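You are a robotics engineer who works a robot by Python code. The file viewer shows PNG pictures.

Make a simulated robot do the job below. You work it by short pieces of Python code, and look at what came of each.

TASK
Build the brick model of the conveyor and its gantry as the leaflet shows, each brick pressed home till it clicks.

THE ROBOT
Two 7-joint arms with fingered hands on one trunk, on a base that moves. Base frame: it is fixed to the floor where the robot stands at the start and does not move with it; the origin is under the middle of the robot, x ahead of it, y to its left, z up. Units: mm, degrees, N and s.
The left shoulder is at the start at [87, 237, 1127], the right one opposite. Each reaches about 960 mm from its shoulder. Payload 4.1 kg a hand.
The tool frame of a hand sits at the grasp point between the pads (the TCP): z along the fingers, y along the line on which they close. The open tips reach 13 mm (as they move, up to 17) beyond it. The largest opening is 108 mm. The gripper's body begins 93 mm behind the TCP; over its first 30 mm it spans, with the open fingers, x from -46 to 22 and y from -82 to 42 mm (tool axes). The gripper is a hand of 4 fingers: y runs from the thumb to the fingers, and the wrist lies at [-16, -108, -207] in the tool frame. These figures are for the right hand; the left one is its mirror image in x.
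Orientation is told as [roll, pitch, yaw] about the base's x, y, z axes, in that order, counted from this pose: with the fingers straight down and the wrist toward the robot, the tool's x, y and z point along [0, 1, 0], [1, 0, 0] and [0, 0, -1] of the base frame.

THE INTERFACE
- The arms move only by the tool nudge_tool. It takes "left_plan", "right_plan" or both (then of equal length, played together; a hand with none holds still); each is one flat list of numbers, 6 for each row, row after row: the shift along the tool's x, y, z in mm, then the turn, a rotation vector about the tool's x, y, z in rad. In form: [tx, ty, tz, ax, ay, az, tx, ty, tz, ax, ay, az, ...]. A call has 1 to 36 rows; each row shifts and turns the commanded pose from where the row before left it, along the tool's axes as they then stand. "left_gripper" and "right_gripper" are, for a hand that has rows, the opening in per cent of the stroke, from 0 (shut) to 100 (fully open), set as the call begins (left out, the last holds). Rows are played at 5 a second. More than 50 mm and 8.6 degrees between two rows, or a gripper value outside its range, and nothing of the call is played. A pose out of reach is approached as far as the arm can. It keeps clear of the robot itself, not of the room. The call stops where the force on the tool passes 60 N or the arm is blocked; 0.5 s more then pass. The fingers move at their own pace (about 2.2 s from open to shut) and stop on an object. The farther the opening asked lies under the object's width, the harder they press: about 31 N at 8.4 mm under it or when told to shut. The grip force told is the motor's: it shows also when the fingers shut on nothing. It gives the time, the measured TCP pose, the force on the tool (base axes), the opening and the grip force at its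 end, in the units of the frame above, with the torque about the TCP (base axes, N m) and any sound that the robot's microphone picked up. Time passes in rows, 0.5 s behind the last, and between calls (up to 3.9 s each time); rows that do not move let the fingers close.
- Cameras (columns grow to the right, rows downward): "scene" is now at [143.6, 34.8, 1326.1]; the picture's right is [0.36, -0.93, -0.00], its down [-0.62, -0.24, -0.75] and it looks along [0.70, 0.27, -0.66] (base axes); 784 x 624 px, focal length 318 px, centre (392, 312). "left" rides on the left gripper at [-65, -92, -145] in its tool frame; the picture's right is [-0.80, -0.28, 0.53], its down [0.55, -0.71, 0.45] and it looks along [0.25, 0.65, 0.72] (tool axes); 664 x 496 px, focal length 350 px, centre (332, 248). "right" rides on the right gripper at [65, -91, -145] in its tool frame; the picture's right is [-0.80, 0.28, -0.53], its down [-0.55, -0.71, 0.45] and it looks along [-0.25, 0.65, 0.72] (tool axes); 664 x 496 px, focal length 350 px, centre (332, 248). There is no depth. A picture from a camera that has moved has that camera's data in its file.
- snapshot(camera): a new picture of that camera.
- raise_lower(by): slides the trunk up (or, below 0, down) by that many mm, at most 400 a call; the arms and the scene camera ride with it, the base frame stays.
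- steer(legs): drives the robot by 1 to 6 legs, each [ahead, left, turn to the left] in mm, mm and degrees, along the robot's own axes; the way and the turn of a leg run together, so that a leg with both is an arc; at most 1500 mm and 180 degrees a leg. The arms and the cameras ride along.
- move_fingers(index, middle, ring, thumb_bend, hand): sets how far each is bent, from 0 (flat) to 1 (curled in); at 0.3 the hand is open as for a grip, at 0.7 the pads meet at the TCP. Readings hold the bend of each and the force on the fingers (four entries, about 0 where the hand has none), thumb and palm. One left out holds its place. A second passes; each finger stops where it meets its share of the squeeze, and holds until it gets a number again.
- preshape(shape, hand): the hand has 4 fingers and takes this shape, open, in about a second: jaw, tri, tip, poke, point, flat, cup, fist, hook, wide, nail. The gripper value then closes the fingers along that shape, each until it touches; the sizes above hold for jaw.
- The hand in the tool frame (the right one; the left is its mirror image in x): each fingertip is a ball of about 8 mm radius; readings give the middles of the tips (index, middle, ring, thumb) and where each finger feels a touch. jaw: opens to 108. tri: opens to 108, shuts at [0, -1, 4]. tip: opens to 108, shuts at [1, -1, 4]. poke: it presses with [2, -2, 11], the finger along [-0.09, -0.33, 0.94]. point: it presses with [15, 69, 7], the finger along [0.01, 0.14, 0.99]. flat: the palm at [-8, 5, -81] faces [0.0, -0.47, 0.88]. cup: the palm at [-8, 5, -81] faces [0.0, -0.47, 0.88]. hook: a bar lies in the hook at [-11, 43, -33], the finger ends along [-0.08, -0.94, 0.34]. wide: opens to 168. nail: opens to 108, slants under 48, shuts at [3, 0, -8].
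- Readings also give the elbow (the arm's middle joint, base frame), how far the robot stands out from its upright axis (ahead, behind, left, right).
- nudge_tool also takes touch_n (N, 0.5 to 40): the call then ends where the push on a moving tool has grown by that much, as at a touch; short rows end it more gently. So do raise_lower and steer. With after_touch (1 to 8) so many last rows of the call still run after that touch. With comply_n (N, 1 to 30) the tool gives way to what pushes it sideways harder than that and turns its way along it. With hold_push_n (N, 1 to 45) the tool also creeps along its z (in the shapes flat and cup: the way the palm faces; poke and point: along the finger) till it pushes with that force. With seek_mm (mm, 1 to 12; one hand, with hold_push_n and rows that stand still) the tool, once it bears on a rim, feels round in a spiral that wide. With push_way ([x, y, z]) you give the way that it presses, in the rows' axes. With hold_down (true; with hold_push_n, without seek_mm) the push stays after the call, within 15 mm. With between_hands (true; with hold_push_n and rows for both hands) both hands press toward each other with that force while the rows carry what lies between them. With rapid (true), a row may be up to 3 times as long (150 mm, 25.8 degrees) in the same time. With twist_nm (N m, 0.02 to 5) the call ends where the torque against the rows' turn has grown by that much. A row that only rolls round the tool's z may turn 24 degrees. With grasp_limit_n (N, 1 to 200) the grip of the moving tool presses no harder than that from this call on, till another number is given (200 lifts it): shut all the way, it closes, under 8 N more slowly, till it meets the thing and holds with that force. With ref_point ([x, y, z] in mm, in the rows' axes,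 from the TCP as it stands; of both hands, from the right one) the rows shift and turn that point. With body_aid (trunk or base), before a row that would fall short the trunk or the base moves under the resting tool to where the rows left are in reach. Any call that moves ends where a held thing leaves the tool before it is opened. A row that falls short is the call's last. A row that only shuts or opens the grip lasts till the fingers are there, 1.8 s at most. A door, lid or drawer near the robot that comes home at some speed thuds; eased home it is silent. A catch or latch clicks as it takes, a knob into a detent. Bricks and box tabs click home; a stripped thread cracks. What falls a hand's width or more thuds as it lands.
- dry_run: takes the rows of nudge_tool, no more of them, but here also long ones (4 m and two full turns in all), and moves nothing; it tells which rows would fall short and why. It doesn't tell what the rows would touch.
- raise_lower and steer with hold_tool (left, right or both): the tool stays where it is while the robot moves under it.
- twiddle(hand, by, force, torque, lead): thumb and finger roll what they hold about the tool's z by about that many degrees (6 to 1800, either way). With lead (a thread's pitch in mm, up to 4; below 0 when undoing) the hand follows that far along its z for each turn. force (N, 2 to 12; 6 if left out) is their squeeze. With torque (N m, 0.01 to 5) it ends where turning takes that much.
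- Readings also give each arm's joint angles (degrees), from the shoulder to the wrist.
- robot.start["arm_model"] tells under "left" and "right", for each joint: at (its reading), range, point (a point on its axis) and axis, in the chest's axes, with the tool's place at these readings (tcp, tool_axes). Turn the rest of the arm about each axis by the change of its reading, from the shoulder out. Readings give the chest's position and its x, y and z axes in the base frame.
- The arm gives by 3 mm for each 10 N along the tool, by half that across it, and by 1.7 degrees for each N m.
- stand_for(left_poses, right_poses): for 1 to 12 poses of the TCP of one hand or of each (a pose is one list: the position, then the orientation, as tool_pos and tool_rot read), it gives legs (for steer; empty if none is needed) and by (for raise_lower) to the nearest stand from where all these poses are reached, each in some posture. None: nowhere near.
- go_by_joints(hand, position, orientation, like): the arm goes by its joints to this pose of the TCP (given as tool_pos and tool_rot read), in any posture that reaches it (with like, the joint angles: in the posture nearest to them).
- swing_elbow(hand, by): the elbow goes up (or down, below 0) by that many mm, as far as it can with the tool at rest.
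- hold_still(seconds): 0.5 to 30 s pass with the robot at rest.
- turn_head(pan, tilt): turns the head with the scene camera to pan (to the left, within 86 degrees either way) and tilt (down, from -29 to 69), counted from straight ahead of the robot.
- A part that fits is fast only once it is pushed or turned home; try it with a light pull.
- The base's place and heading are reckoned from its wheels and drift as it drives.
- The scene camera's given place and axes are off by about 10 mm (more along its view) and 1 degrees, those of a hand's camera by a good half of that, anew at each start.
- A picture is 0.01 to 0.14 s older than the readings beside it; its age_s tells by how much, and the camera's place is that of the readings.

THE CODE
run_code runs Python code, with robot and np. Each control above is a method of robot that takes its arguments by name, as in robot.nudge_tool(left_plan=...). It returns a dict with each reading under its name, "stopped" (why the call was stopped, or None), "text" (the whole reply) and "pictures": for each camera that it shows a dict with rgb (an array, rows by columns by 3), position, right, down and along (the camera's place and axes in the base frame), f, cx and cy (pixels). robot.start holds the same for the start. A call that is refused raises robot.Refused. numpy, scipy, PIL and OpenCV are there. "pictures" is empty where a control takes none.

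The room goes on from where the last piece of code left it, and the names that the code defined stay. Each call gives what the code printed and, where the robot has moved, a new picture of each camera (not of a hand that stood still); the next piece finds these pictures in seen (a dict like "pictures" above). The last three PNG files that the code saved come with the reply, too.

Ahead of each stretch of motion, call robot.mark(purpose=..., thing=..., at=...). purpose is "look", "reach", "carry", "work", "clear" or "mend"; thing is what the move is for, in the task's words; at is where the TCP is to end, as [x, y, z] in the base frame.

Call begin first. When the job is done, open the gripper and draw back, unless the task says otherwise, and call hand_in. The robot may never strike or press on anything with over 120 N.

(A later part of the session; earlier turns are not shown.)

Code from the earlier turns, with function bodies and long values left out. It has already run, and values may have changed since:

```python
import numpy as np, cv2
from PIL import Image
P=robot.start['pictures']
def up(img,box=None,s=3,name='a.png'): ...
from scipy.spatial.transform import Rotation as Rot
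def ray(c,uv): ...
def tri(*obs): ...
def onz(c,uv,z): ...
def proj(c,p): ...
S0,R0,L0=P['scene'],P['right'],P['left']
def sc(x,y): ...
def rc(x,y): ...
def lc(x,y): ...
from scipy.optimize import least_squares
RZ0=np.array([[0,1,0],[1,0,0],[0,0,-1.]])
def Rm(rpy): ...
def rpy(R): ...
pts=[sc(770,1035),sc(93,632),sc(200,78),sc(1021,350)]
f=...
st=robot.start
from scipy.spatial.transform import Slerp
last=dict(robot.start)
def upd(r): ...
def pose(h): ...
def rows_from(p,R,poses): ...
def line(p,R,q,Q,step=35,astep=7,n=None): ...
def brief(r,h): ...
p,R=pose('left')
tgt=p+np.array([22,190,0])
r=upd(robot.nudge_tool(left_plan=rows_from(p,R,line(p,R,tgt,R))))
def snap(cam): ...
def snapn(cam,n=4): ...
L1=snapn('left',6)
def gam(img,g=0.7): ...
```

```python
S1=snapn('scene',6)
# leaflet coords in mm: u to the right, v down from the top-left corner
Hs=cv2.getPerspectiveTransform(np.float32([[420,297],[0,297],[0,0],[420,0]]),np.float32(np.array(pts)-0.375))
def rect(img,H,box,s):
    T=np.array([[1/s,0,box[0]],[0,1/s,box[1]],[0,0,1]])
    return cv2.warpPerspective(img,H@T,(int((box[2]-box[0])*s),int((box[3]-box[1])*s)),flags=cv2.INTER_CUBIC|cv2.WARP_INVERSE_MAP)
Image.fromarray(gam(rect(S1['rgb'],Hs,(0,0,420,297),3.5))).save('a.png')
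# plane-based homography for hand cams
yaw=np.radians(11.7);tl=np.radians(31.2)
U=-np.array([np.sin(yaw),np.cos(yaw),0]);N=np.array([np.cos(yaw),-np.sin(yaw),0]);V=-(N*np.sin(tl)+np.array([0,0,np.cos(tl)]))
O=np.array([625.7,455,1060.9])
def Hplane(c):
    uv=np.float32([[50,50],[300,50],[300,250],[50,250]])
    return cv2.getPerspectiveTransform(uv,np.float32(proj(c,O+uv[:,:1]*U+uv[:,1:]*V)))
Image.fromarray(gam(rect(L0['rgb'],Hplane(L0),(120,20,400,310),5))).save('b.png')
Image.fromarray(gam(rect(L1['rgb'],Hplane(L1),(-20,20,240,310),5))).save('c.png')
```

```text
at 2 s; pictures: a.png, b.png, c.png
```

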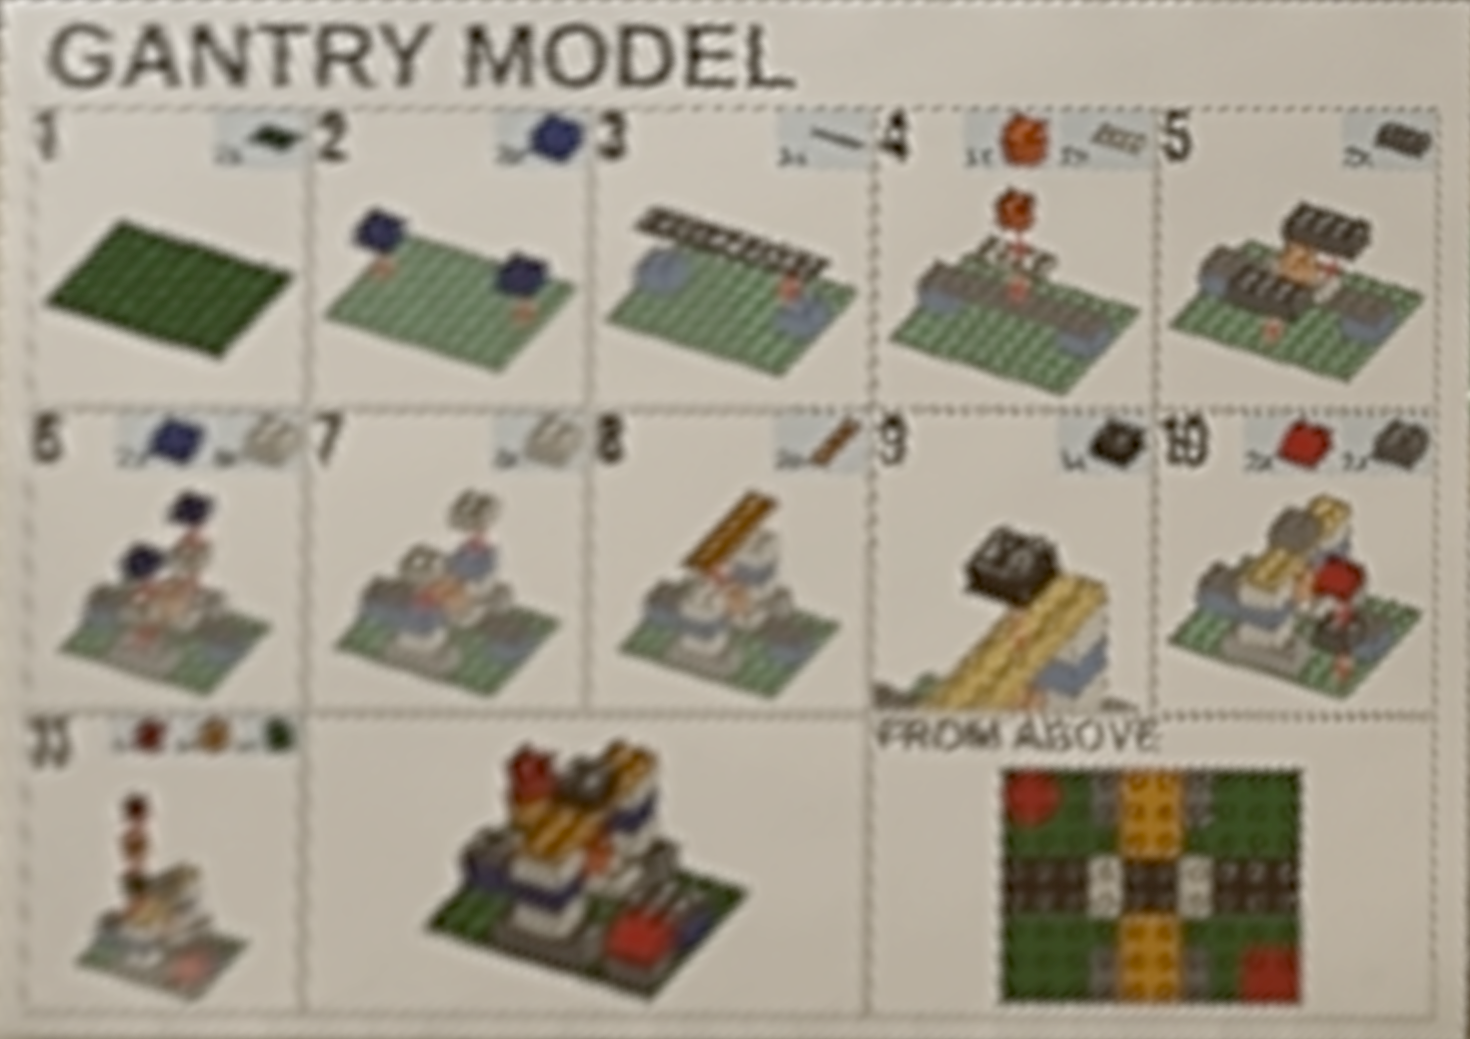

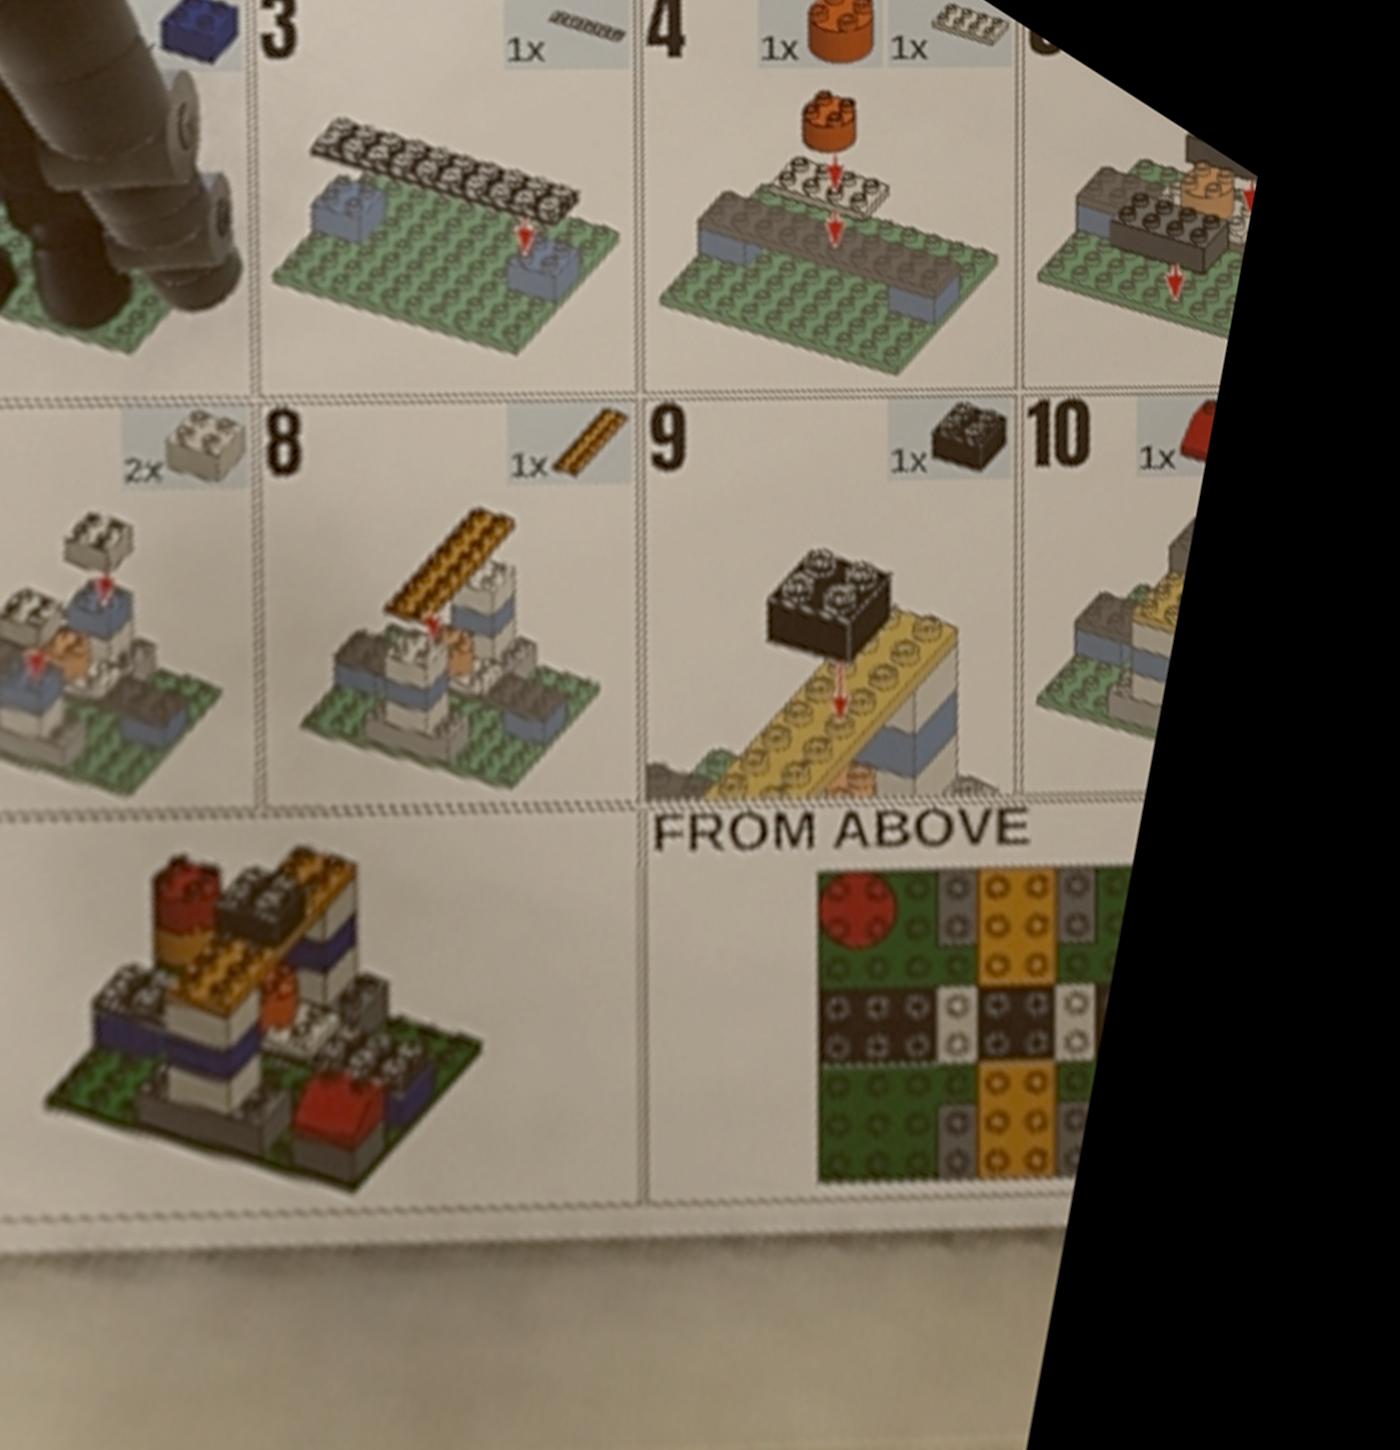

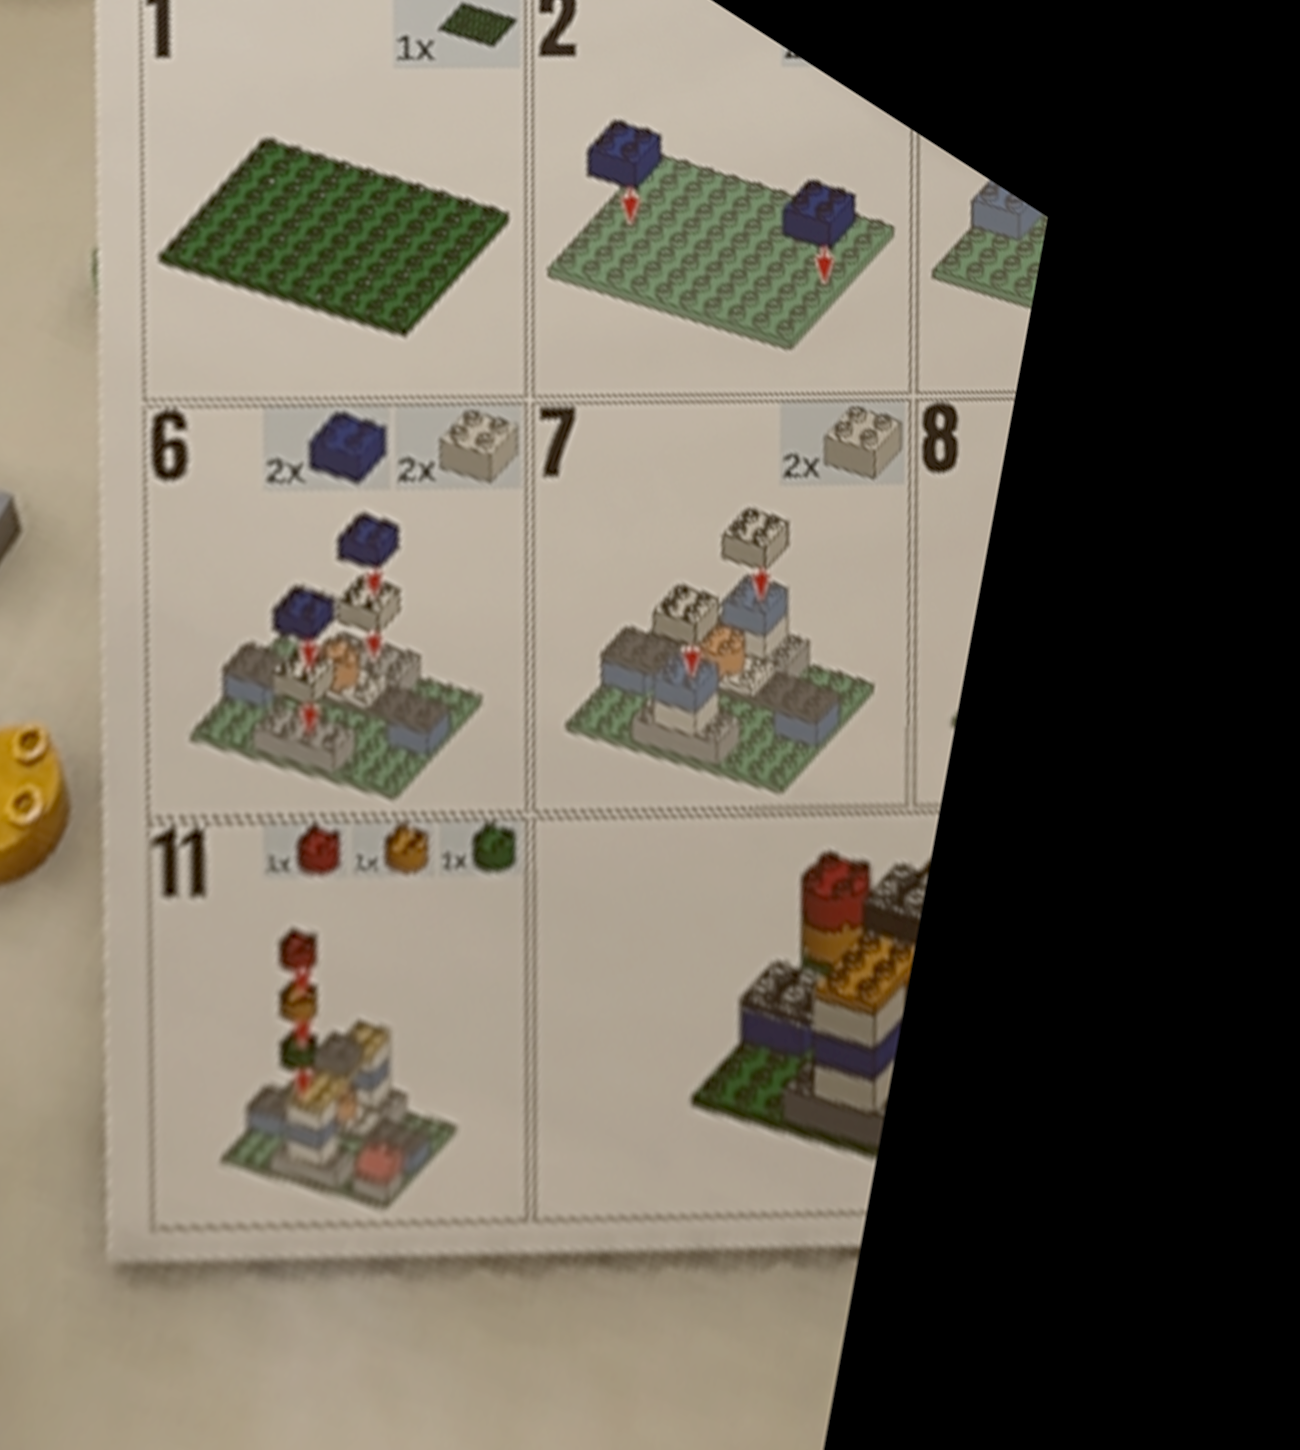

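```python
ZT=806.
c_fr=onz(S1,(521,533),ZT);c_br=onz(S1,(578,313),ZT);c_fl=onz(S1,(122,283),ZT)
eb=(c_fl-c_fr);eb/=np.linalg.norm(eb);ea=np.array([eb[1],-eb[0],0])
print(c_fr,c_br,c_fl,np.degrees(np.arctan2(ea[1],ea[0])))
def tab(p): d=np.asarray(p)-c_fr; return np.array([d@ea,d@eb,p[2]])
def untab(a,b,z): q=c_fr+a*ea+b*eb; q[2]=z; return q
print('br',tab(c_br),'fl',tab(c_fl))
for n,c,uv,h in [('white A',S1,(479,462),19),('white B',S1,(474,402),19),('white C',S1,(517,399),19),('white B',R0,rc(90,950),19),('white C',R0,rc(437,970),19),
  ('slope',R0,rc(705,480),12),('orange',R0,rc(905,525),19),('blue1',R0,rc(828,390),19),('blue2',R0,rc(553,135),19),('blue3',R0,rc(205,290),19),('blue4',R0,rc(25,318),19),
  ('wplate',R0,rc(522,285),6),('yplate end',R0,rc(340,215),6),('yplate far',R0,rc(90,0),6),('kplate corner',R0,rc(55,150),6),('foot',R0,rc(200,727),2),('tablecorner',R0,rc(1022,583),0),
  ('grey22',L1,(346,264),19),('yround',L1,(388,309),19),('green?',L1,(345,193),10)]:
    p=onz(c,uv,ZT+h);print(n,p,tab(p))
for n,uv in [('leg fr',(441,592)),('leg fl',(232,428)),('base',(370,601))]:
    print(n,tab(onz(S1,uv,0)),onz(S1,uv,0),onz(S1,uv,300))
Image.fromarray(gam(rect(L0['rgb'],Hplane(L0),(125,185,225,265),12),0.6)).save('a.png')
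Image.fromarray(gam(rect(S1['rgb'],Hs,(280,110,420,297),7),0.6)).save('b.png')
```

```text
[323.9 -86.6 806. ] [ 849.6 -184.2  806. ] [538.1 980.3 806. ] -11.353591888934723
br [534.6   7.8 806. ] fl [  -0.  1088.1  806. ]
white A [391.  -14.5 825. ] [ 51.6  83.9 825. ]
white B [494.8  11.4 825. ] [148.3 129.7 825. ]
white C [528.9 -60.4 825. ] [195.8  66.  825. ]
white B [521.8   0.6 825. ] [176.9 124.4 825. ]
white C [559.1 -73.6 825. ] [228.   59.1 825. ]
slope [805.8 -39.1 818. ] [463.1 141.4 818. ]
orange [ 854.6 -126.3  825. ] [528.2  65.5 825. ]
blue1 [904.  -57.2 825. ] [563. 143. 825.]
blue2 [933.5 118.5 825. ] [557.3 321.1 825. ]
blue3 [730.3 133.2 825. ] [355.2 295.5 825. ]
blue4 [678.8 152.5 825. ] [300.8 304.3 825. ]
wplate [846.2  77.  812. ] [479.9 263.2 812. ]
yplate end [815.  141.8 812. ] [436.5 320.6 812. ]
yplate far [832.7 261.  812. ] [430.4 440.9 812. ]
kplate corner [756.4 210.2 812. ] [365.6 376.1 812. ]
foot [595.7  29.2 808. ] [243.6 167.  808. ]
tablecorner [ 895.6 -200.1  806. ] [582.9   1.3 806. ]
grey22 [671.4 537.7 825. ] [217.8 680.5 825. ]
yround [586.8 513.3 825. ] [139.6 639.9 825. ]
green? [791.4 499.2 816. ] [343.  666.4 816. ]
leg fr [18.8 40.1  0. ] [350.3 -50.9   0. ] [303.4 -31.5 300. ]
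leg fl [  23.4 1068.4    0. ] [557.2 956.3   0. ] [463.5 747.9 300. ]
base [-117.9  217.4    0. ] [251.1 149.8   0. ] [226.7 123.9 300. ]
at 2 s; pictures: a.png, b.png
```

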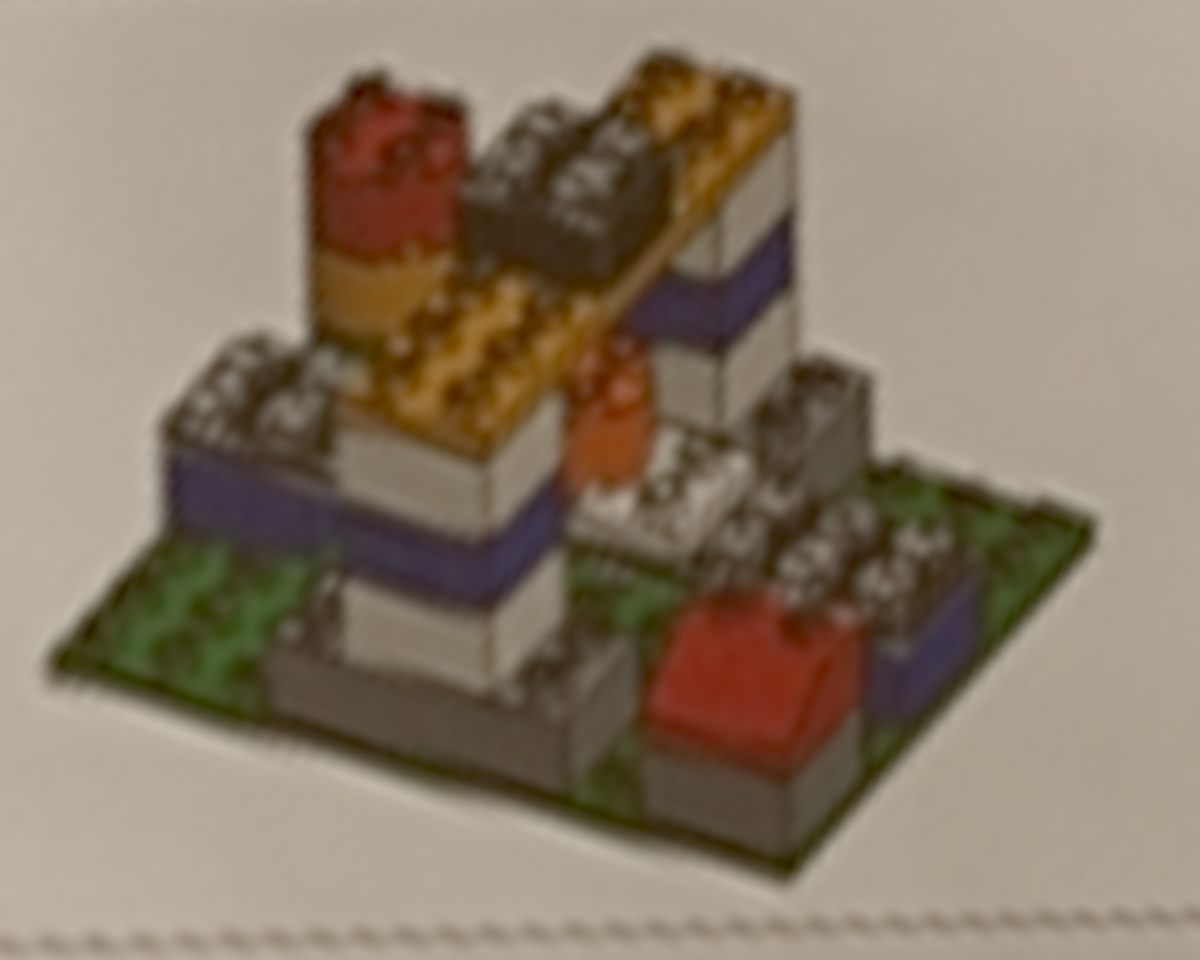

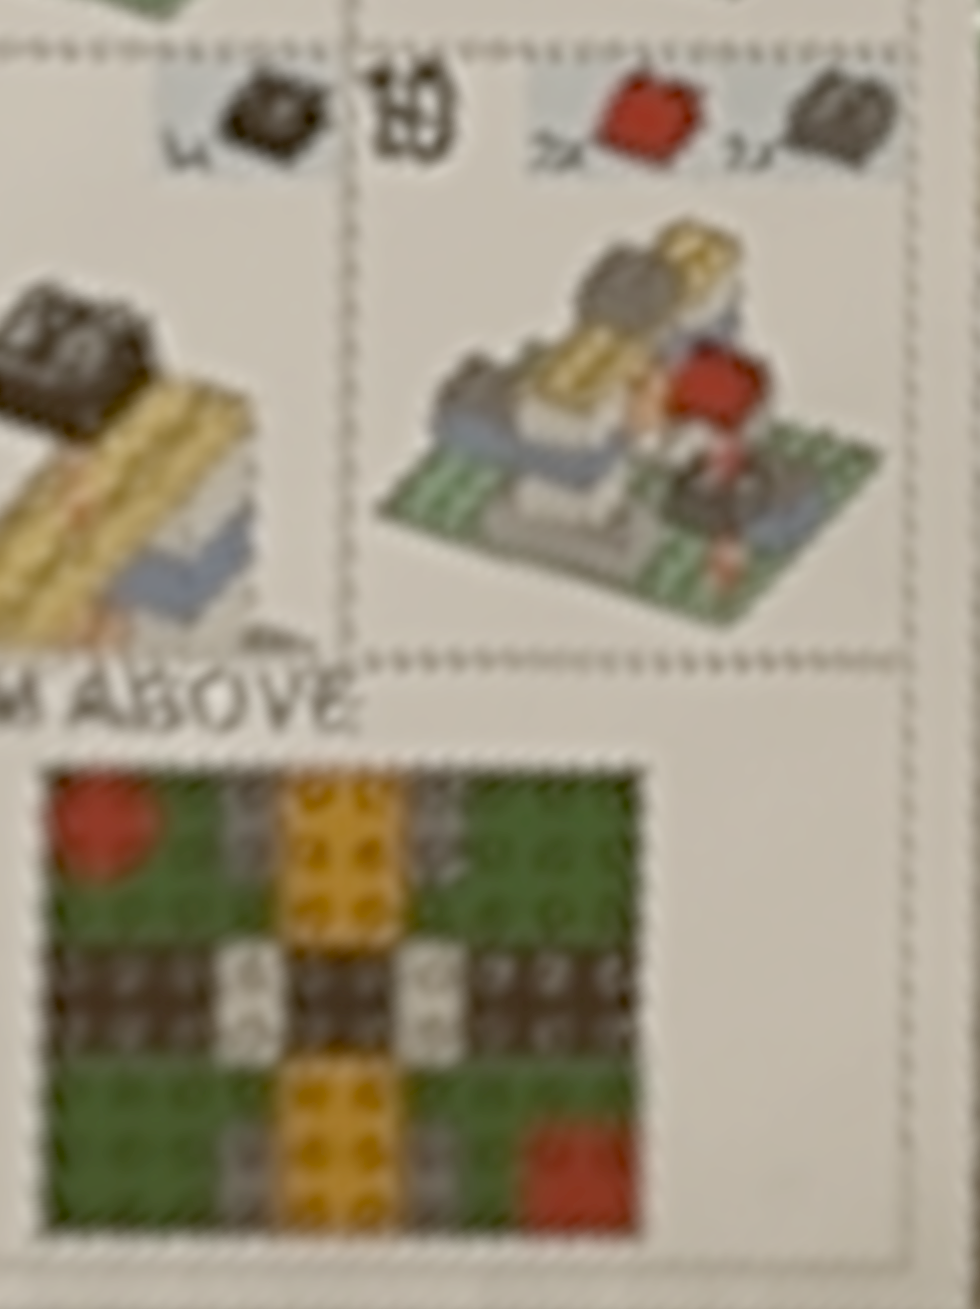

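```python
def overlay(c,pts3,box,s,name,rad=None,g=0.7,lines=None):
    img=gam(c['rgb'],g)[box[1]:box[3],box[0]:box[2]]
    o=cv2.resize(img,None,fx=s,fy=s,interpolation=cv2.INTER_CUBIC)
    def T(uv): return tuple(int(round(v*16)) for v in ((np.array(uv)-box[:2]+0.0)*s))
    for p in pts3:
        uv=proj(c,p);w=(p-c['position'])@c['along']
        cv2.circle(o,T(uv),int(16*(rad*c['f']/w*s if rad else 3)),(0,255,255),1,cv2.LINE_AA,4)
    for (p,q) in (lines or []):
        cv2.line(o,T(proj(c,p)),T(proj(c,q)),(255,0,255),1,cv2.LINE_AA,4)
    if name: Image.fromarray(o).save(name)
    return o
def tips(h,r=None):
    r=r or last
    return np.array(r[h+'_tool_pos'])+np.array(r[h+'_fingertips'])@Rm(r[h+'_tool_rot']).T
o1=overlay(S1,tips('right'),(590,250,710,400),5,None,8,0.6)
o2=overlay(S1,tips('left'),(150,170,270,320),5,None,8,0.6)
Image.fromarray(np.hstack([o2,o1])).save('a.png')
o1=overlay(R0,tips('right',st),(260,170,460,496),3,None,8,0.6)
o2=overlay(L1,tips('left'),(200,170,400,496),3,None,8,0.6)
Image.fromarray(np.hstack([o2,o1])).save('b.png')
```

```text
at 2 s; pictures: a.png, b.png
```

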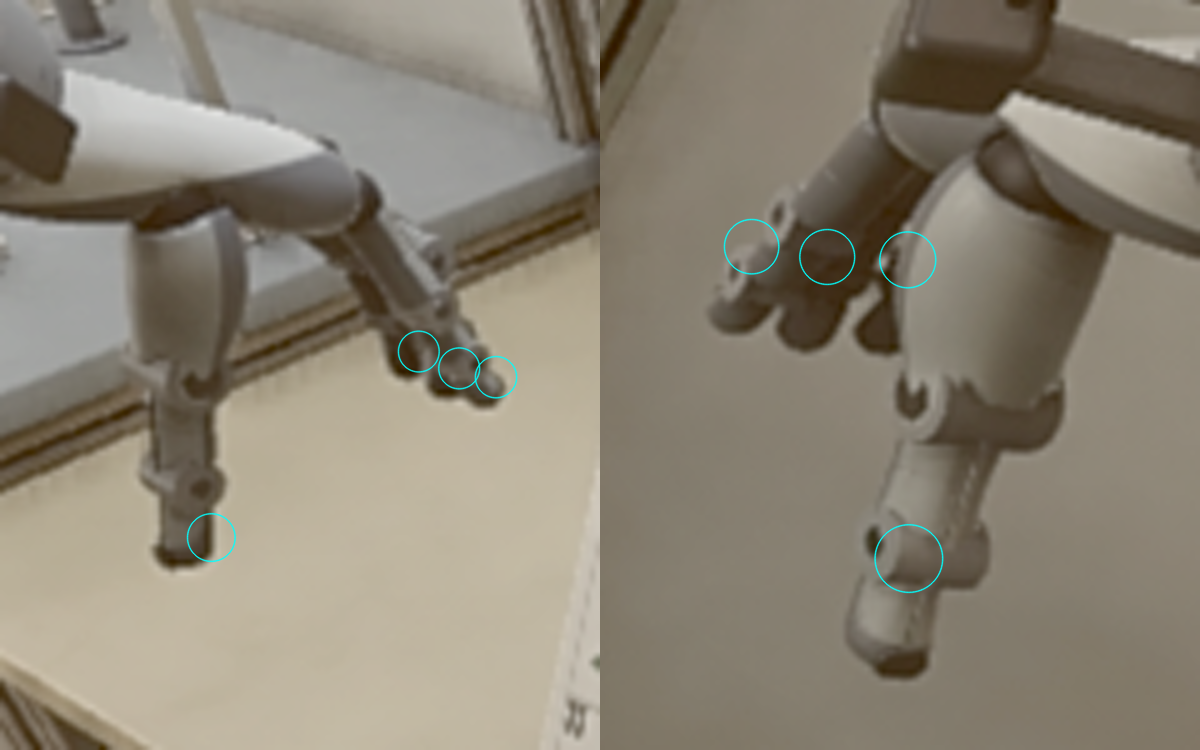

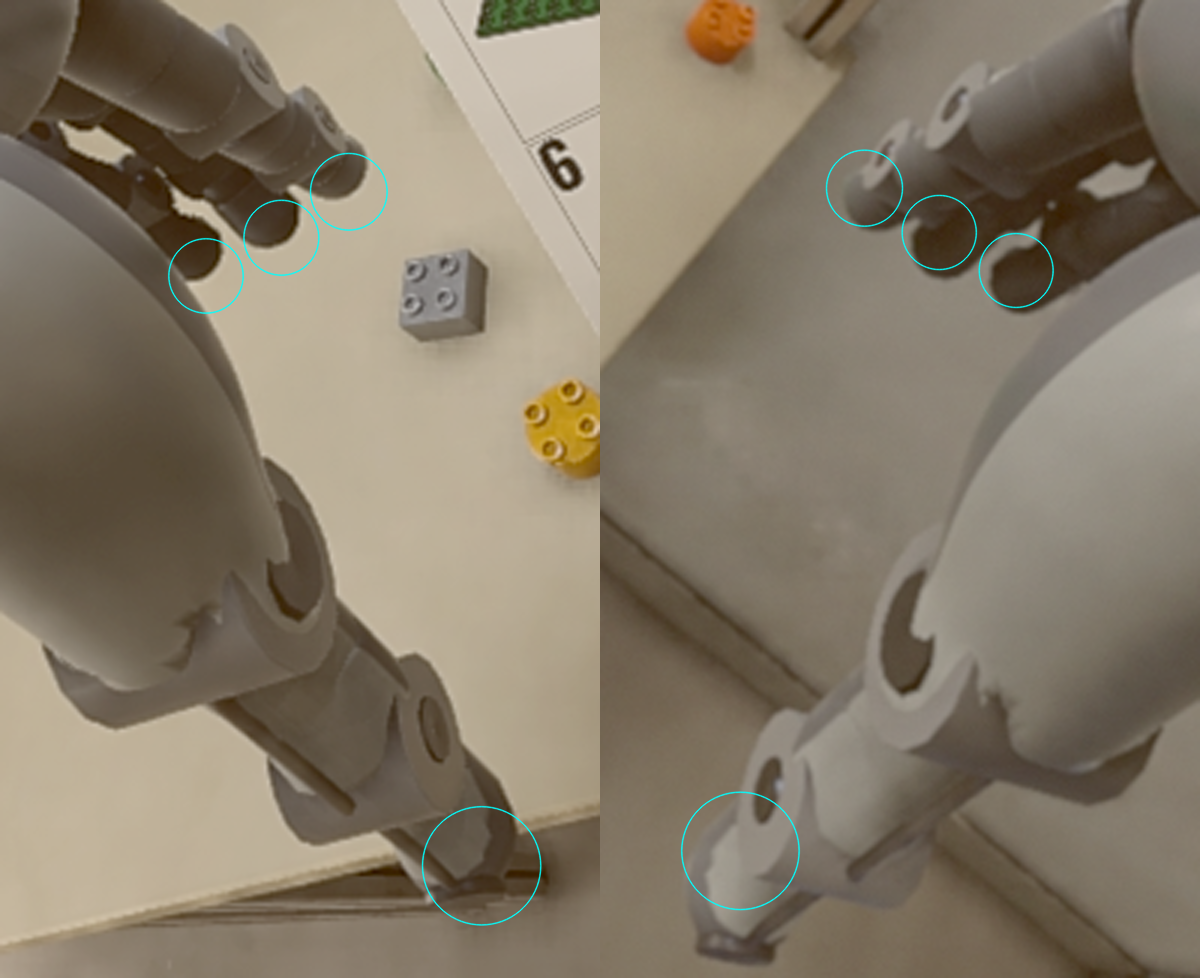

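```python
robot.mark(purpose='look',thing='the room for the base at the table',at=[float(x) for x in last['right_tool_pos']])
r=upd(robot.turn_head(pan=20.9,tilt=69))
S2=snapn('scene',3)
print({k:v for k,v in S2.items() if k!='rgb'})
up(gam(S2['rgb'],0.6),None,2,'a.png')
```

```text
{'position': array([ 111.4,   23.2, 1288.1]), 'right': array([ 0.4, -0.9, -0. ]), 'down': array([-0.9, -0.3, -0.4]), 'along': array([ 0.3,  0.1, -0.9]), 'f': 317.7, 'cx': 392.0, 'cy': 312.0, 'age_s': 0.041}
at 4 s; pictures: scene, a.png
```

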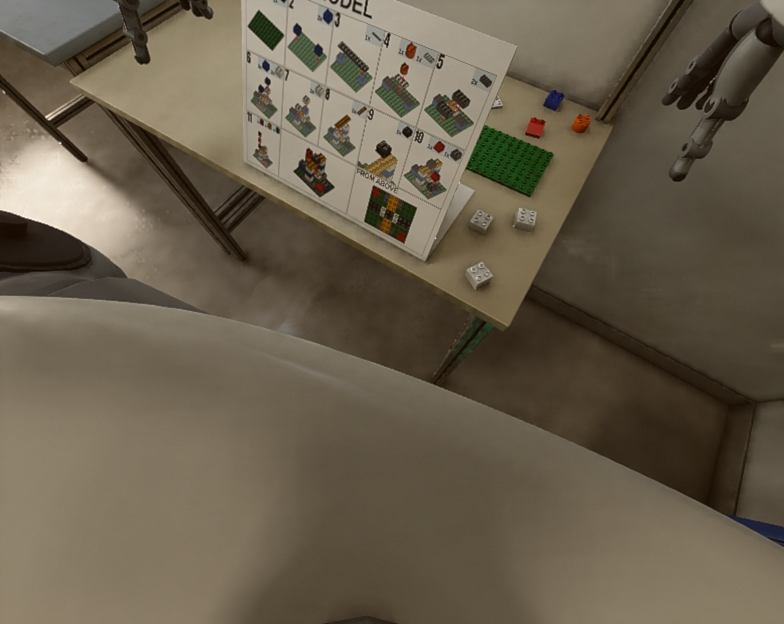

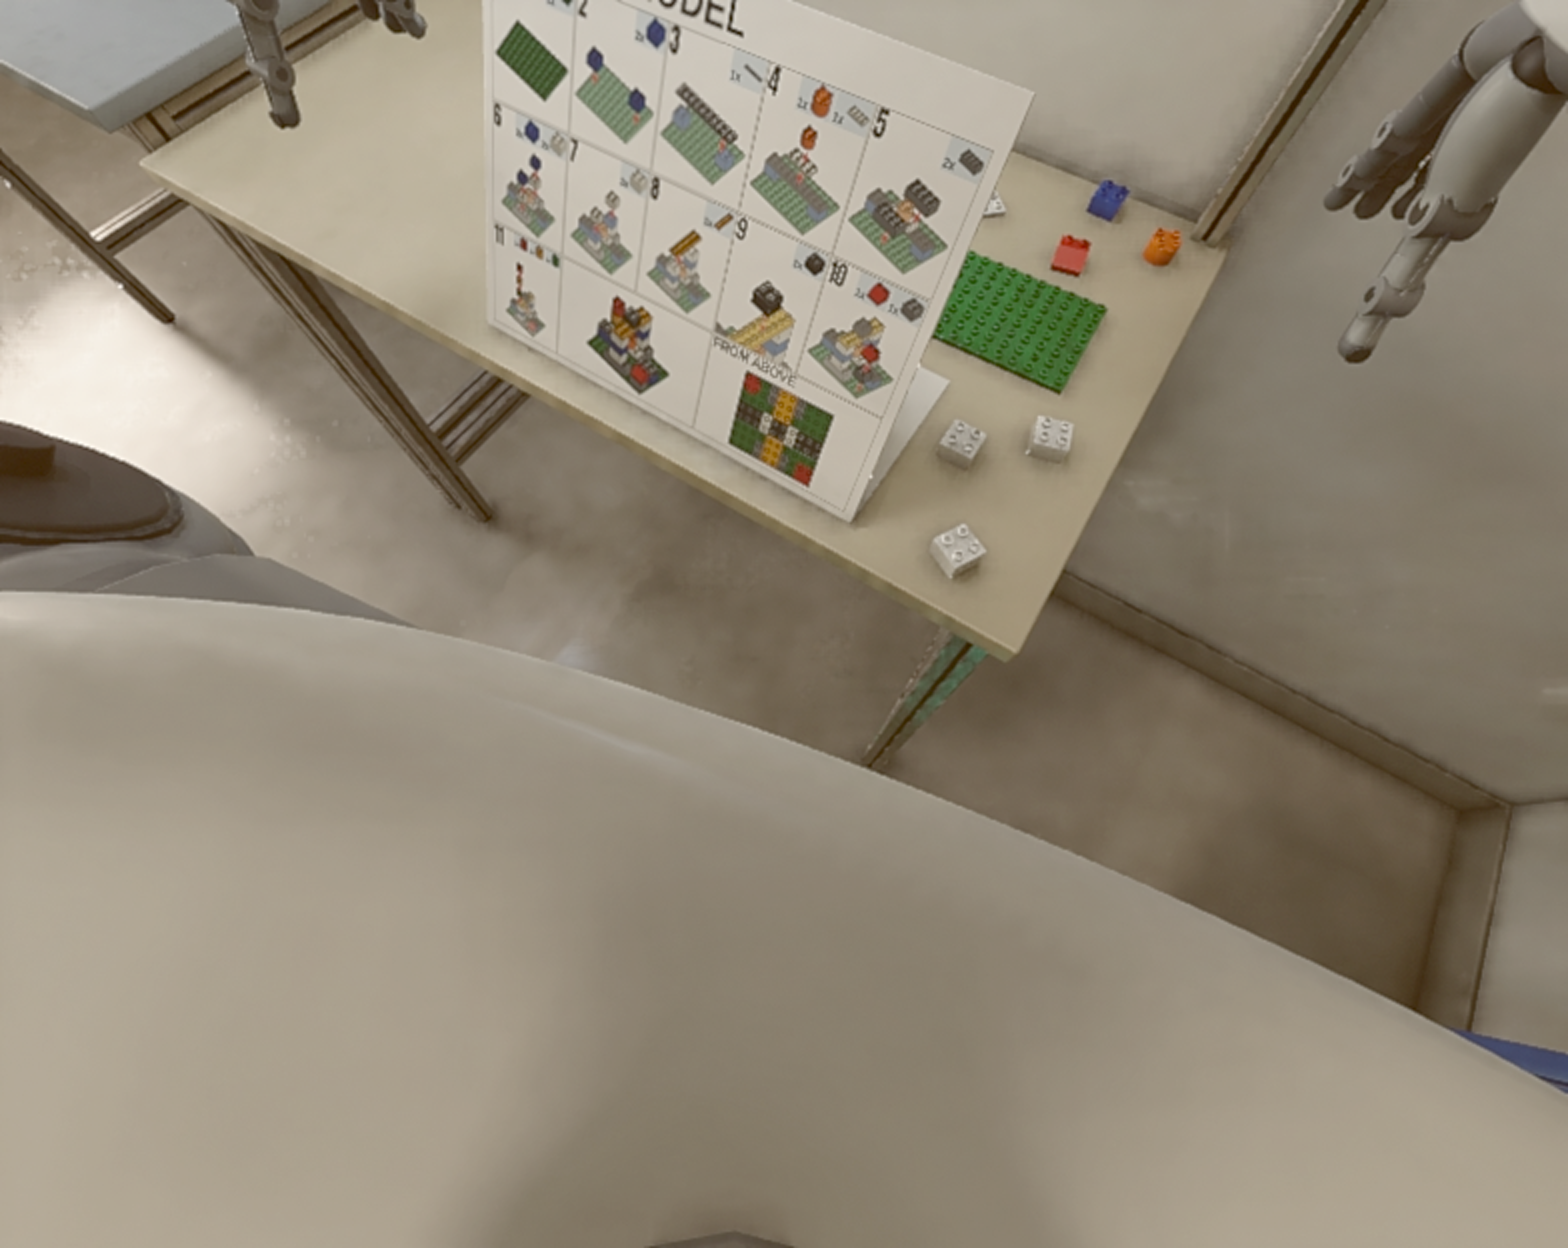

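```python
AM=robot.start['arm_model']
def rotm(ax,t):
    x,y,z=ax;c,s=np.cos(t),np.sin(t);C=1-c
    return np.array([[c+x*x*C,x*y*C-z*s,x*z*C+y*s],[y*x*C+z*s,c+y*y*C,y*z*C-x*s],[z*x*C-y*s,z*y*C+x*s,c+z*z*C]])
ARM={}
for h in AM:
    m=AM[h];ax=np.array(m['axis']);ax/=np.linalg.norm(ax,axis=1)[:,None]
    ARM[h]=dict(q0=np.array(m['at']),lim=np.array(m['range']),pt=np.array(m['point']),ax=ax,tcp=np.array(m['tcp']),Rt=np.array(m['tool_axes']).T)
def fk(h,q):
    m=ARM[h];R=np.eye(3);t=np.zeros(3);P=[];A=[]
    for i in range(7):
        P.append(R@m['pt'][i]+t);A.append(R@m['ax'][i])
        Ri=rotm(m['ax'][i],np.radians(q[i]-m['q0'][i]))
        t=t+R@(m['pt'][i]-Ri@m['pt'][i]);R=R@Ri
    return R@m['tcp']+t,R@m['Rt'],np.array(P),np.array(A)
def chest(r=None):
    r=r or last
    return np.array(r['chest position']),np.array(r['chest axes']).T
cp,cR=chest()
for h in ('left','right'):
    p,R,Pj,A=fk(h,last[h+'_joint angles']);print(cR@p+cp,last[h+'_tool_pos'],rpy(cR@R),Pj@cR.T+cp,last[h+'_elbow'])
    print(np.linalg.norm(np.diff(Pj,axis=0),axis=1))
p,R=pose('right')
d=robot.dry_run(right_plan=rows_from(p,R,line(p,R,p+[0,0,50],Rm([0,0,70]))))
print(d)
print(tab(onz(S2,(730,405),0)),tab(onz(S2,(705,508),0)),tab(onz(S2,(245,260),0)),tab(onz(S2,(435,382),0)))
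```

```text
[ 490.9  496.3 1019.8] [492.7, 496.7, 1017.7] [-0.1 -0.1  0. ] [[  70.4  166.7 1118.2]
 [  83.3  239.1 1122.3]
 [  68.4  340.2 1174.7]
 [  64.4  582.2 1294.2]
 [ 172.7  599.8 1283.1]
 [ 382.1  512.8 1226.4]
 [ 415.4  512.7 1182.6]] [62.7, 581.8, 1296.2]
[ 73.6 114.9 269.9 110.2 233.8  55. ]
[ 536.7 -157.3 1035. ] [539.8, -158.6, 1034.6] [-0. -0.  0.] [[  70.4 -164.6 1118.4]
 [  91.4 -233.3 1134.2]
 [ 170.  -316.9 1139.6]
 [ 373.9 -491.9 1164.9]
 [ 426.5 -404.3 1206.4]
 [ 428.3 -173.3 1241.9]
 [ 461.5 -173.3 1198. ]] [372.0, -493.5, 1164.5]
[ 73.6 114.9 269.8 110.2 233.8  55.1]
{'stopped': None, 'text': 'right hand would fall short: row 9, 10, 11 (row 9: joint 7 at its end (1 is at the shoulder); short by 4.0 mm and 6.0 degrees; another posture of the arm reaches the last pose; with body_aid the robot looks for a place from which the rows are in reach)\nright fingertips at the last pose, as now bent (base frame): [[551.0, -98.0, 1080.0], [569.0, -104.0, 1080.0], [586.0, -110.0, 1084.0], [524.0, -218.0, 1082.0]]', 'right hand would fall short': 'row 9, 10, 11 (row 9: joint 7 at its end (1 is at the shoulder); short by 4.0 mm and 6.0 degrees; another posture of the arm reaches the last pose; with body_aid the robot looks for a place from which the rows are in reach)', 'right fingertips at the last pose, as now bent (base frame)': [[551.0, -98.0, 1080.0], [569.0, -104.0, 1080.0], [586.0, -110.0, 1084.0], [524.0, -218.0, 1082.0]], 'pictures': {}}
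[ 564.7 -993.1    0. ] [ 152.3 -991.9    0. ] [  45.3 1045.6    0. ] [27.9 24.9  0. ]
at 4 s; pictures: scene
```

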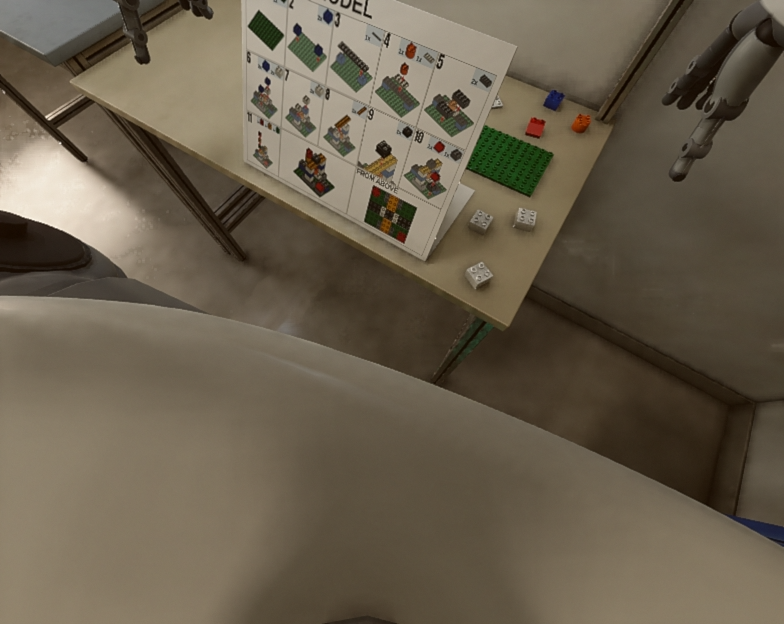

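```python
def jac(h,q):
    p,R,Pj,A=fk(h,q)
    return p,R,np.vstack([np.cross(A,p-Pj).T/300.,A.T]),Pj
def ikstep(h,q,pt,Rt,W=None,it=20,null=None):
    q=np.array(q,float);lim=ARM[h]['lim'];W=np.ones(7) if W is None else W
    for k in range(it):
        p,R,J,_=jac(h,q)
        e=np.r_[(pt-p)/300.,Rot.from_matrix(Rt@R.T).as_rotvec()]
        if np.linalg.norm(e)<2e-4: return q,True
        n=np.linalg.norm(e)
        if n>0.3:e*=0.3/n
        w=W.copy()
        for _ in range(3):
            dq=np.degrees(w*(J.T@np.linalg.solve((J*w)@J.T+1e-4*np.eye(6),e)))
            bad=((q+dq<lim[:,0]+1)|(q+dq>lim[:,1]-1))&(w>0)
            if not bad.any():break
            w[bad]=0
        q=q+dq
    return q,False
q=np.array(st['left_joint angles']);p,R,_,_=fk('left',q)
for pt,Rt in line(p,R,p+np.array([22,190,0]),R,step=5):
    q,ok=ikstep('left',q,pt,Rt)
print(q,ok,last['left_joint angles'],fk('left',q)[2][3])
def nullwalk(h,q,n=60,d=3):
    p,R,_,_=fk(h,q);out=[]
    for sg in (1,-1):
        qq=np.array(q,float);prev=None;o=[]
        for k in range(n):
            J=jac(h,qq)[2];v=np.linalg.svd(J)[2][-1]
            if prev is None: v=v*sg*np.sign(v[2])
            elif v@prev<0:v=-v
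            prev=v
            q2=qq+v*d
            if ((q2<ARM[h]['lim'][:,0])|(q2>ARM[h]['lim'][:,1])).any():break
            qq,ok=ikstep(h,q2,p,R)
            if not ok:break
            o.append(qq)
        out=o[::-1]+[np.array(q)] if sg==1 else out+o
    return out
for qq in nullwalk('left',last['left_joint angles'],d=10): print(qq,fk('left',qq)[2][3])
```

```text
[  48.1  118.4  -54.8  108.9  -73.8   42.5 -170. ] True [36.5, 119.8, -45.2, 108.5, -70.9, 40.1, -171.0] [ 57.5 586.2 164.5]
[  36.5  119.8  -45.2  108.5  -70.9   40.1 -171. ] [ 59.7 580.2 176.9]
[  43.9  118.6  -51.   108.7  -73.    42.  -170. ] [ 59.  584.7 168. ]
[  51.4  117.8  -57.2  108.9  -74.7   43.5 -169.3] [ 58.6 588.1 160.7]
[  58.8  117.2  -63.5  109.   -76.1   44.8 -168.8] [ 58.4 590.7 154.5]
[  66.2  116.8  -70.   109.1  -77.4   45.9 -168.4] [ 58.3 592.9 149.1]
[  73.5  116.5  -76.6  109.2  -78.6   47.  -168.1] [ 58.2 594.8 144.2]
[  80.8  116.3  -83.3  109.3  -79.7   47.9 -167.9] [ 58.2 596.4 139.6]
[  88.2  116.3  -89.9  109.3  -80.7   48.8 -167.6] [ 58.3 597.9 135.2]
[  95.5  116.3  -96.6  109.2  -81.7   49.7 -167.5] [ 58.3 599.2 130.8]
[ 102.8  116.4 -103.2  109.1  -82.7   50.6 -167.3] [ 58.4 600.5 126.2]
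[ 110.2  116.6 -109.9  109.   -83.8   51.6 -167.2] [ 58.6 601.7 121.4]
[ 117.5  116.9 -116.5  108.8  -84.8   52.7 -167. ] [ 58.8 602.9 116. ]
[ 124.9  117.4 -123.   108.6  -85.9   53.8 -166.9] [ 59.1 604.1 110. ]
[ 132.4  118.1 -129.3  108.3  -87.1   55.2 -166.9] [ 59.6 605.3 102.9]
[ 139.9  119.1 -135.5  108.   -88.4   56.9 -166.8] [ 60.3 606.6  94.1]
[ 147.4  120.4 -141.3  107.6  -89.9   59.  -166.8] [ 61.5 608.   82.9]
[ 155.5  122.6 -146.9  107.2  -92.    62.1 -166.9] [ 63.7 609.4  66.6]
at 4 s; pictures: none, as the robot has not moved
```

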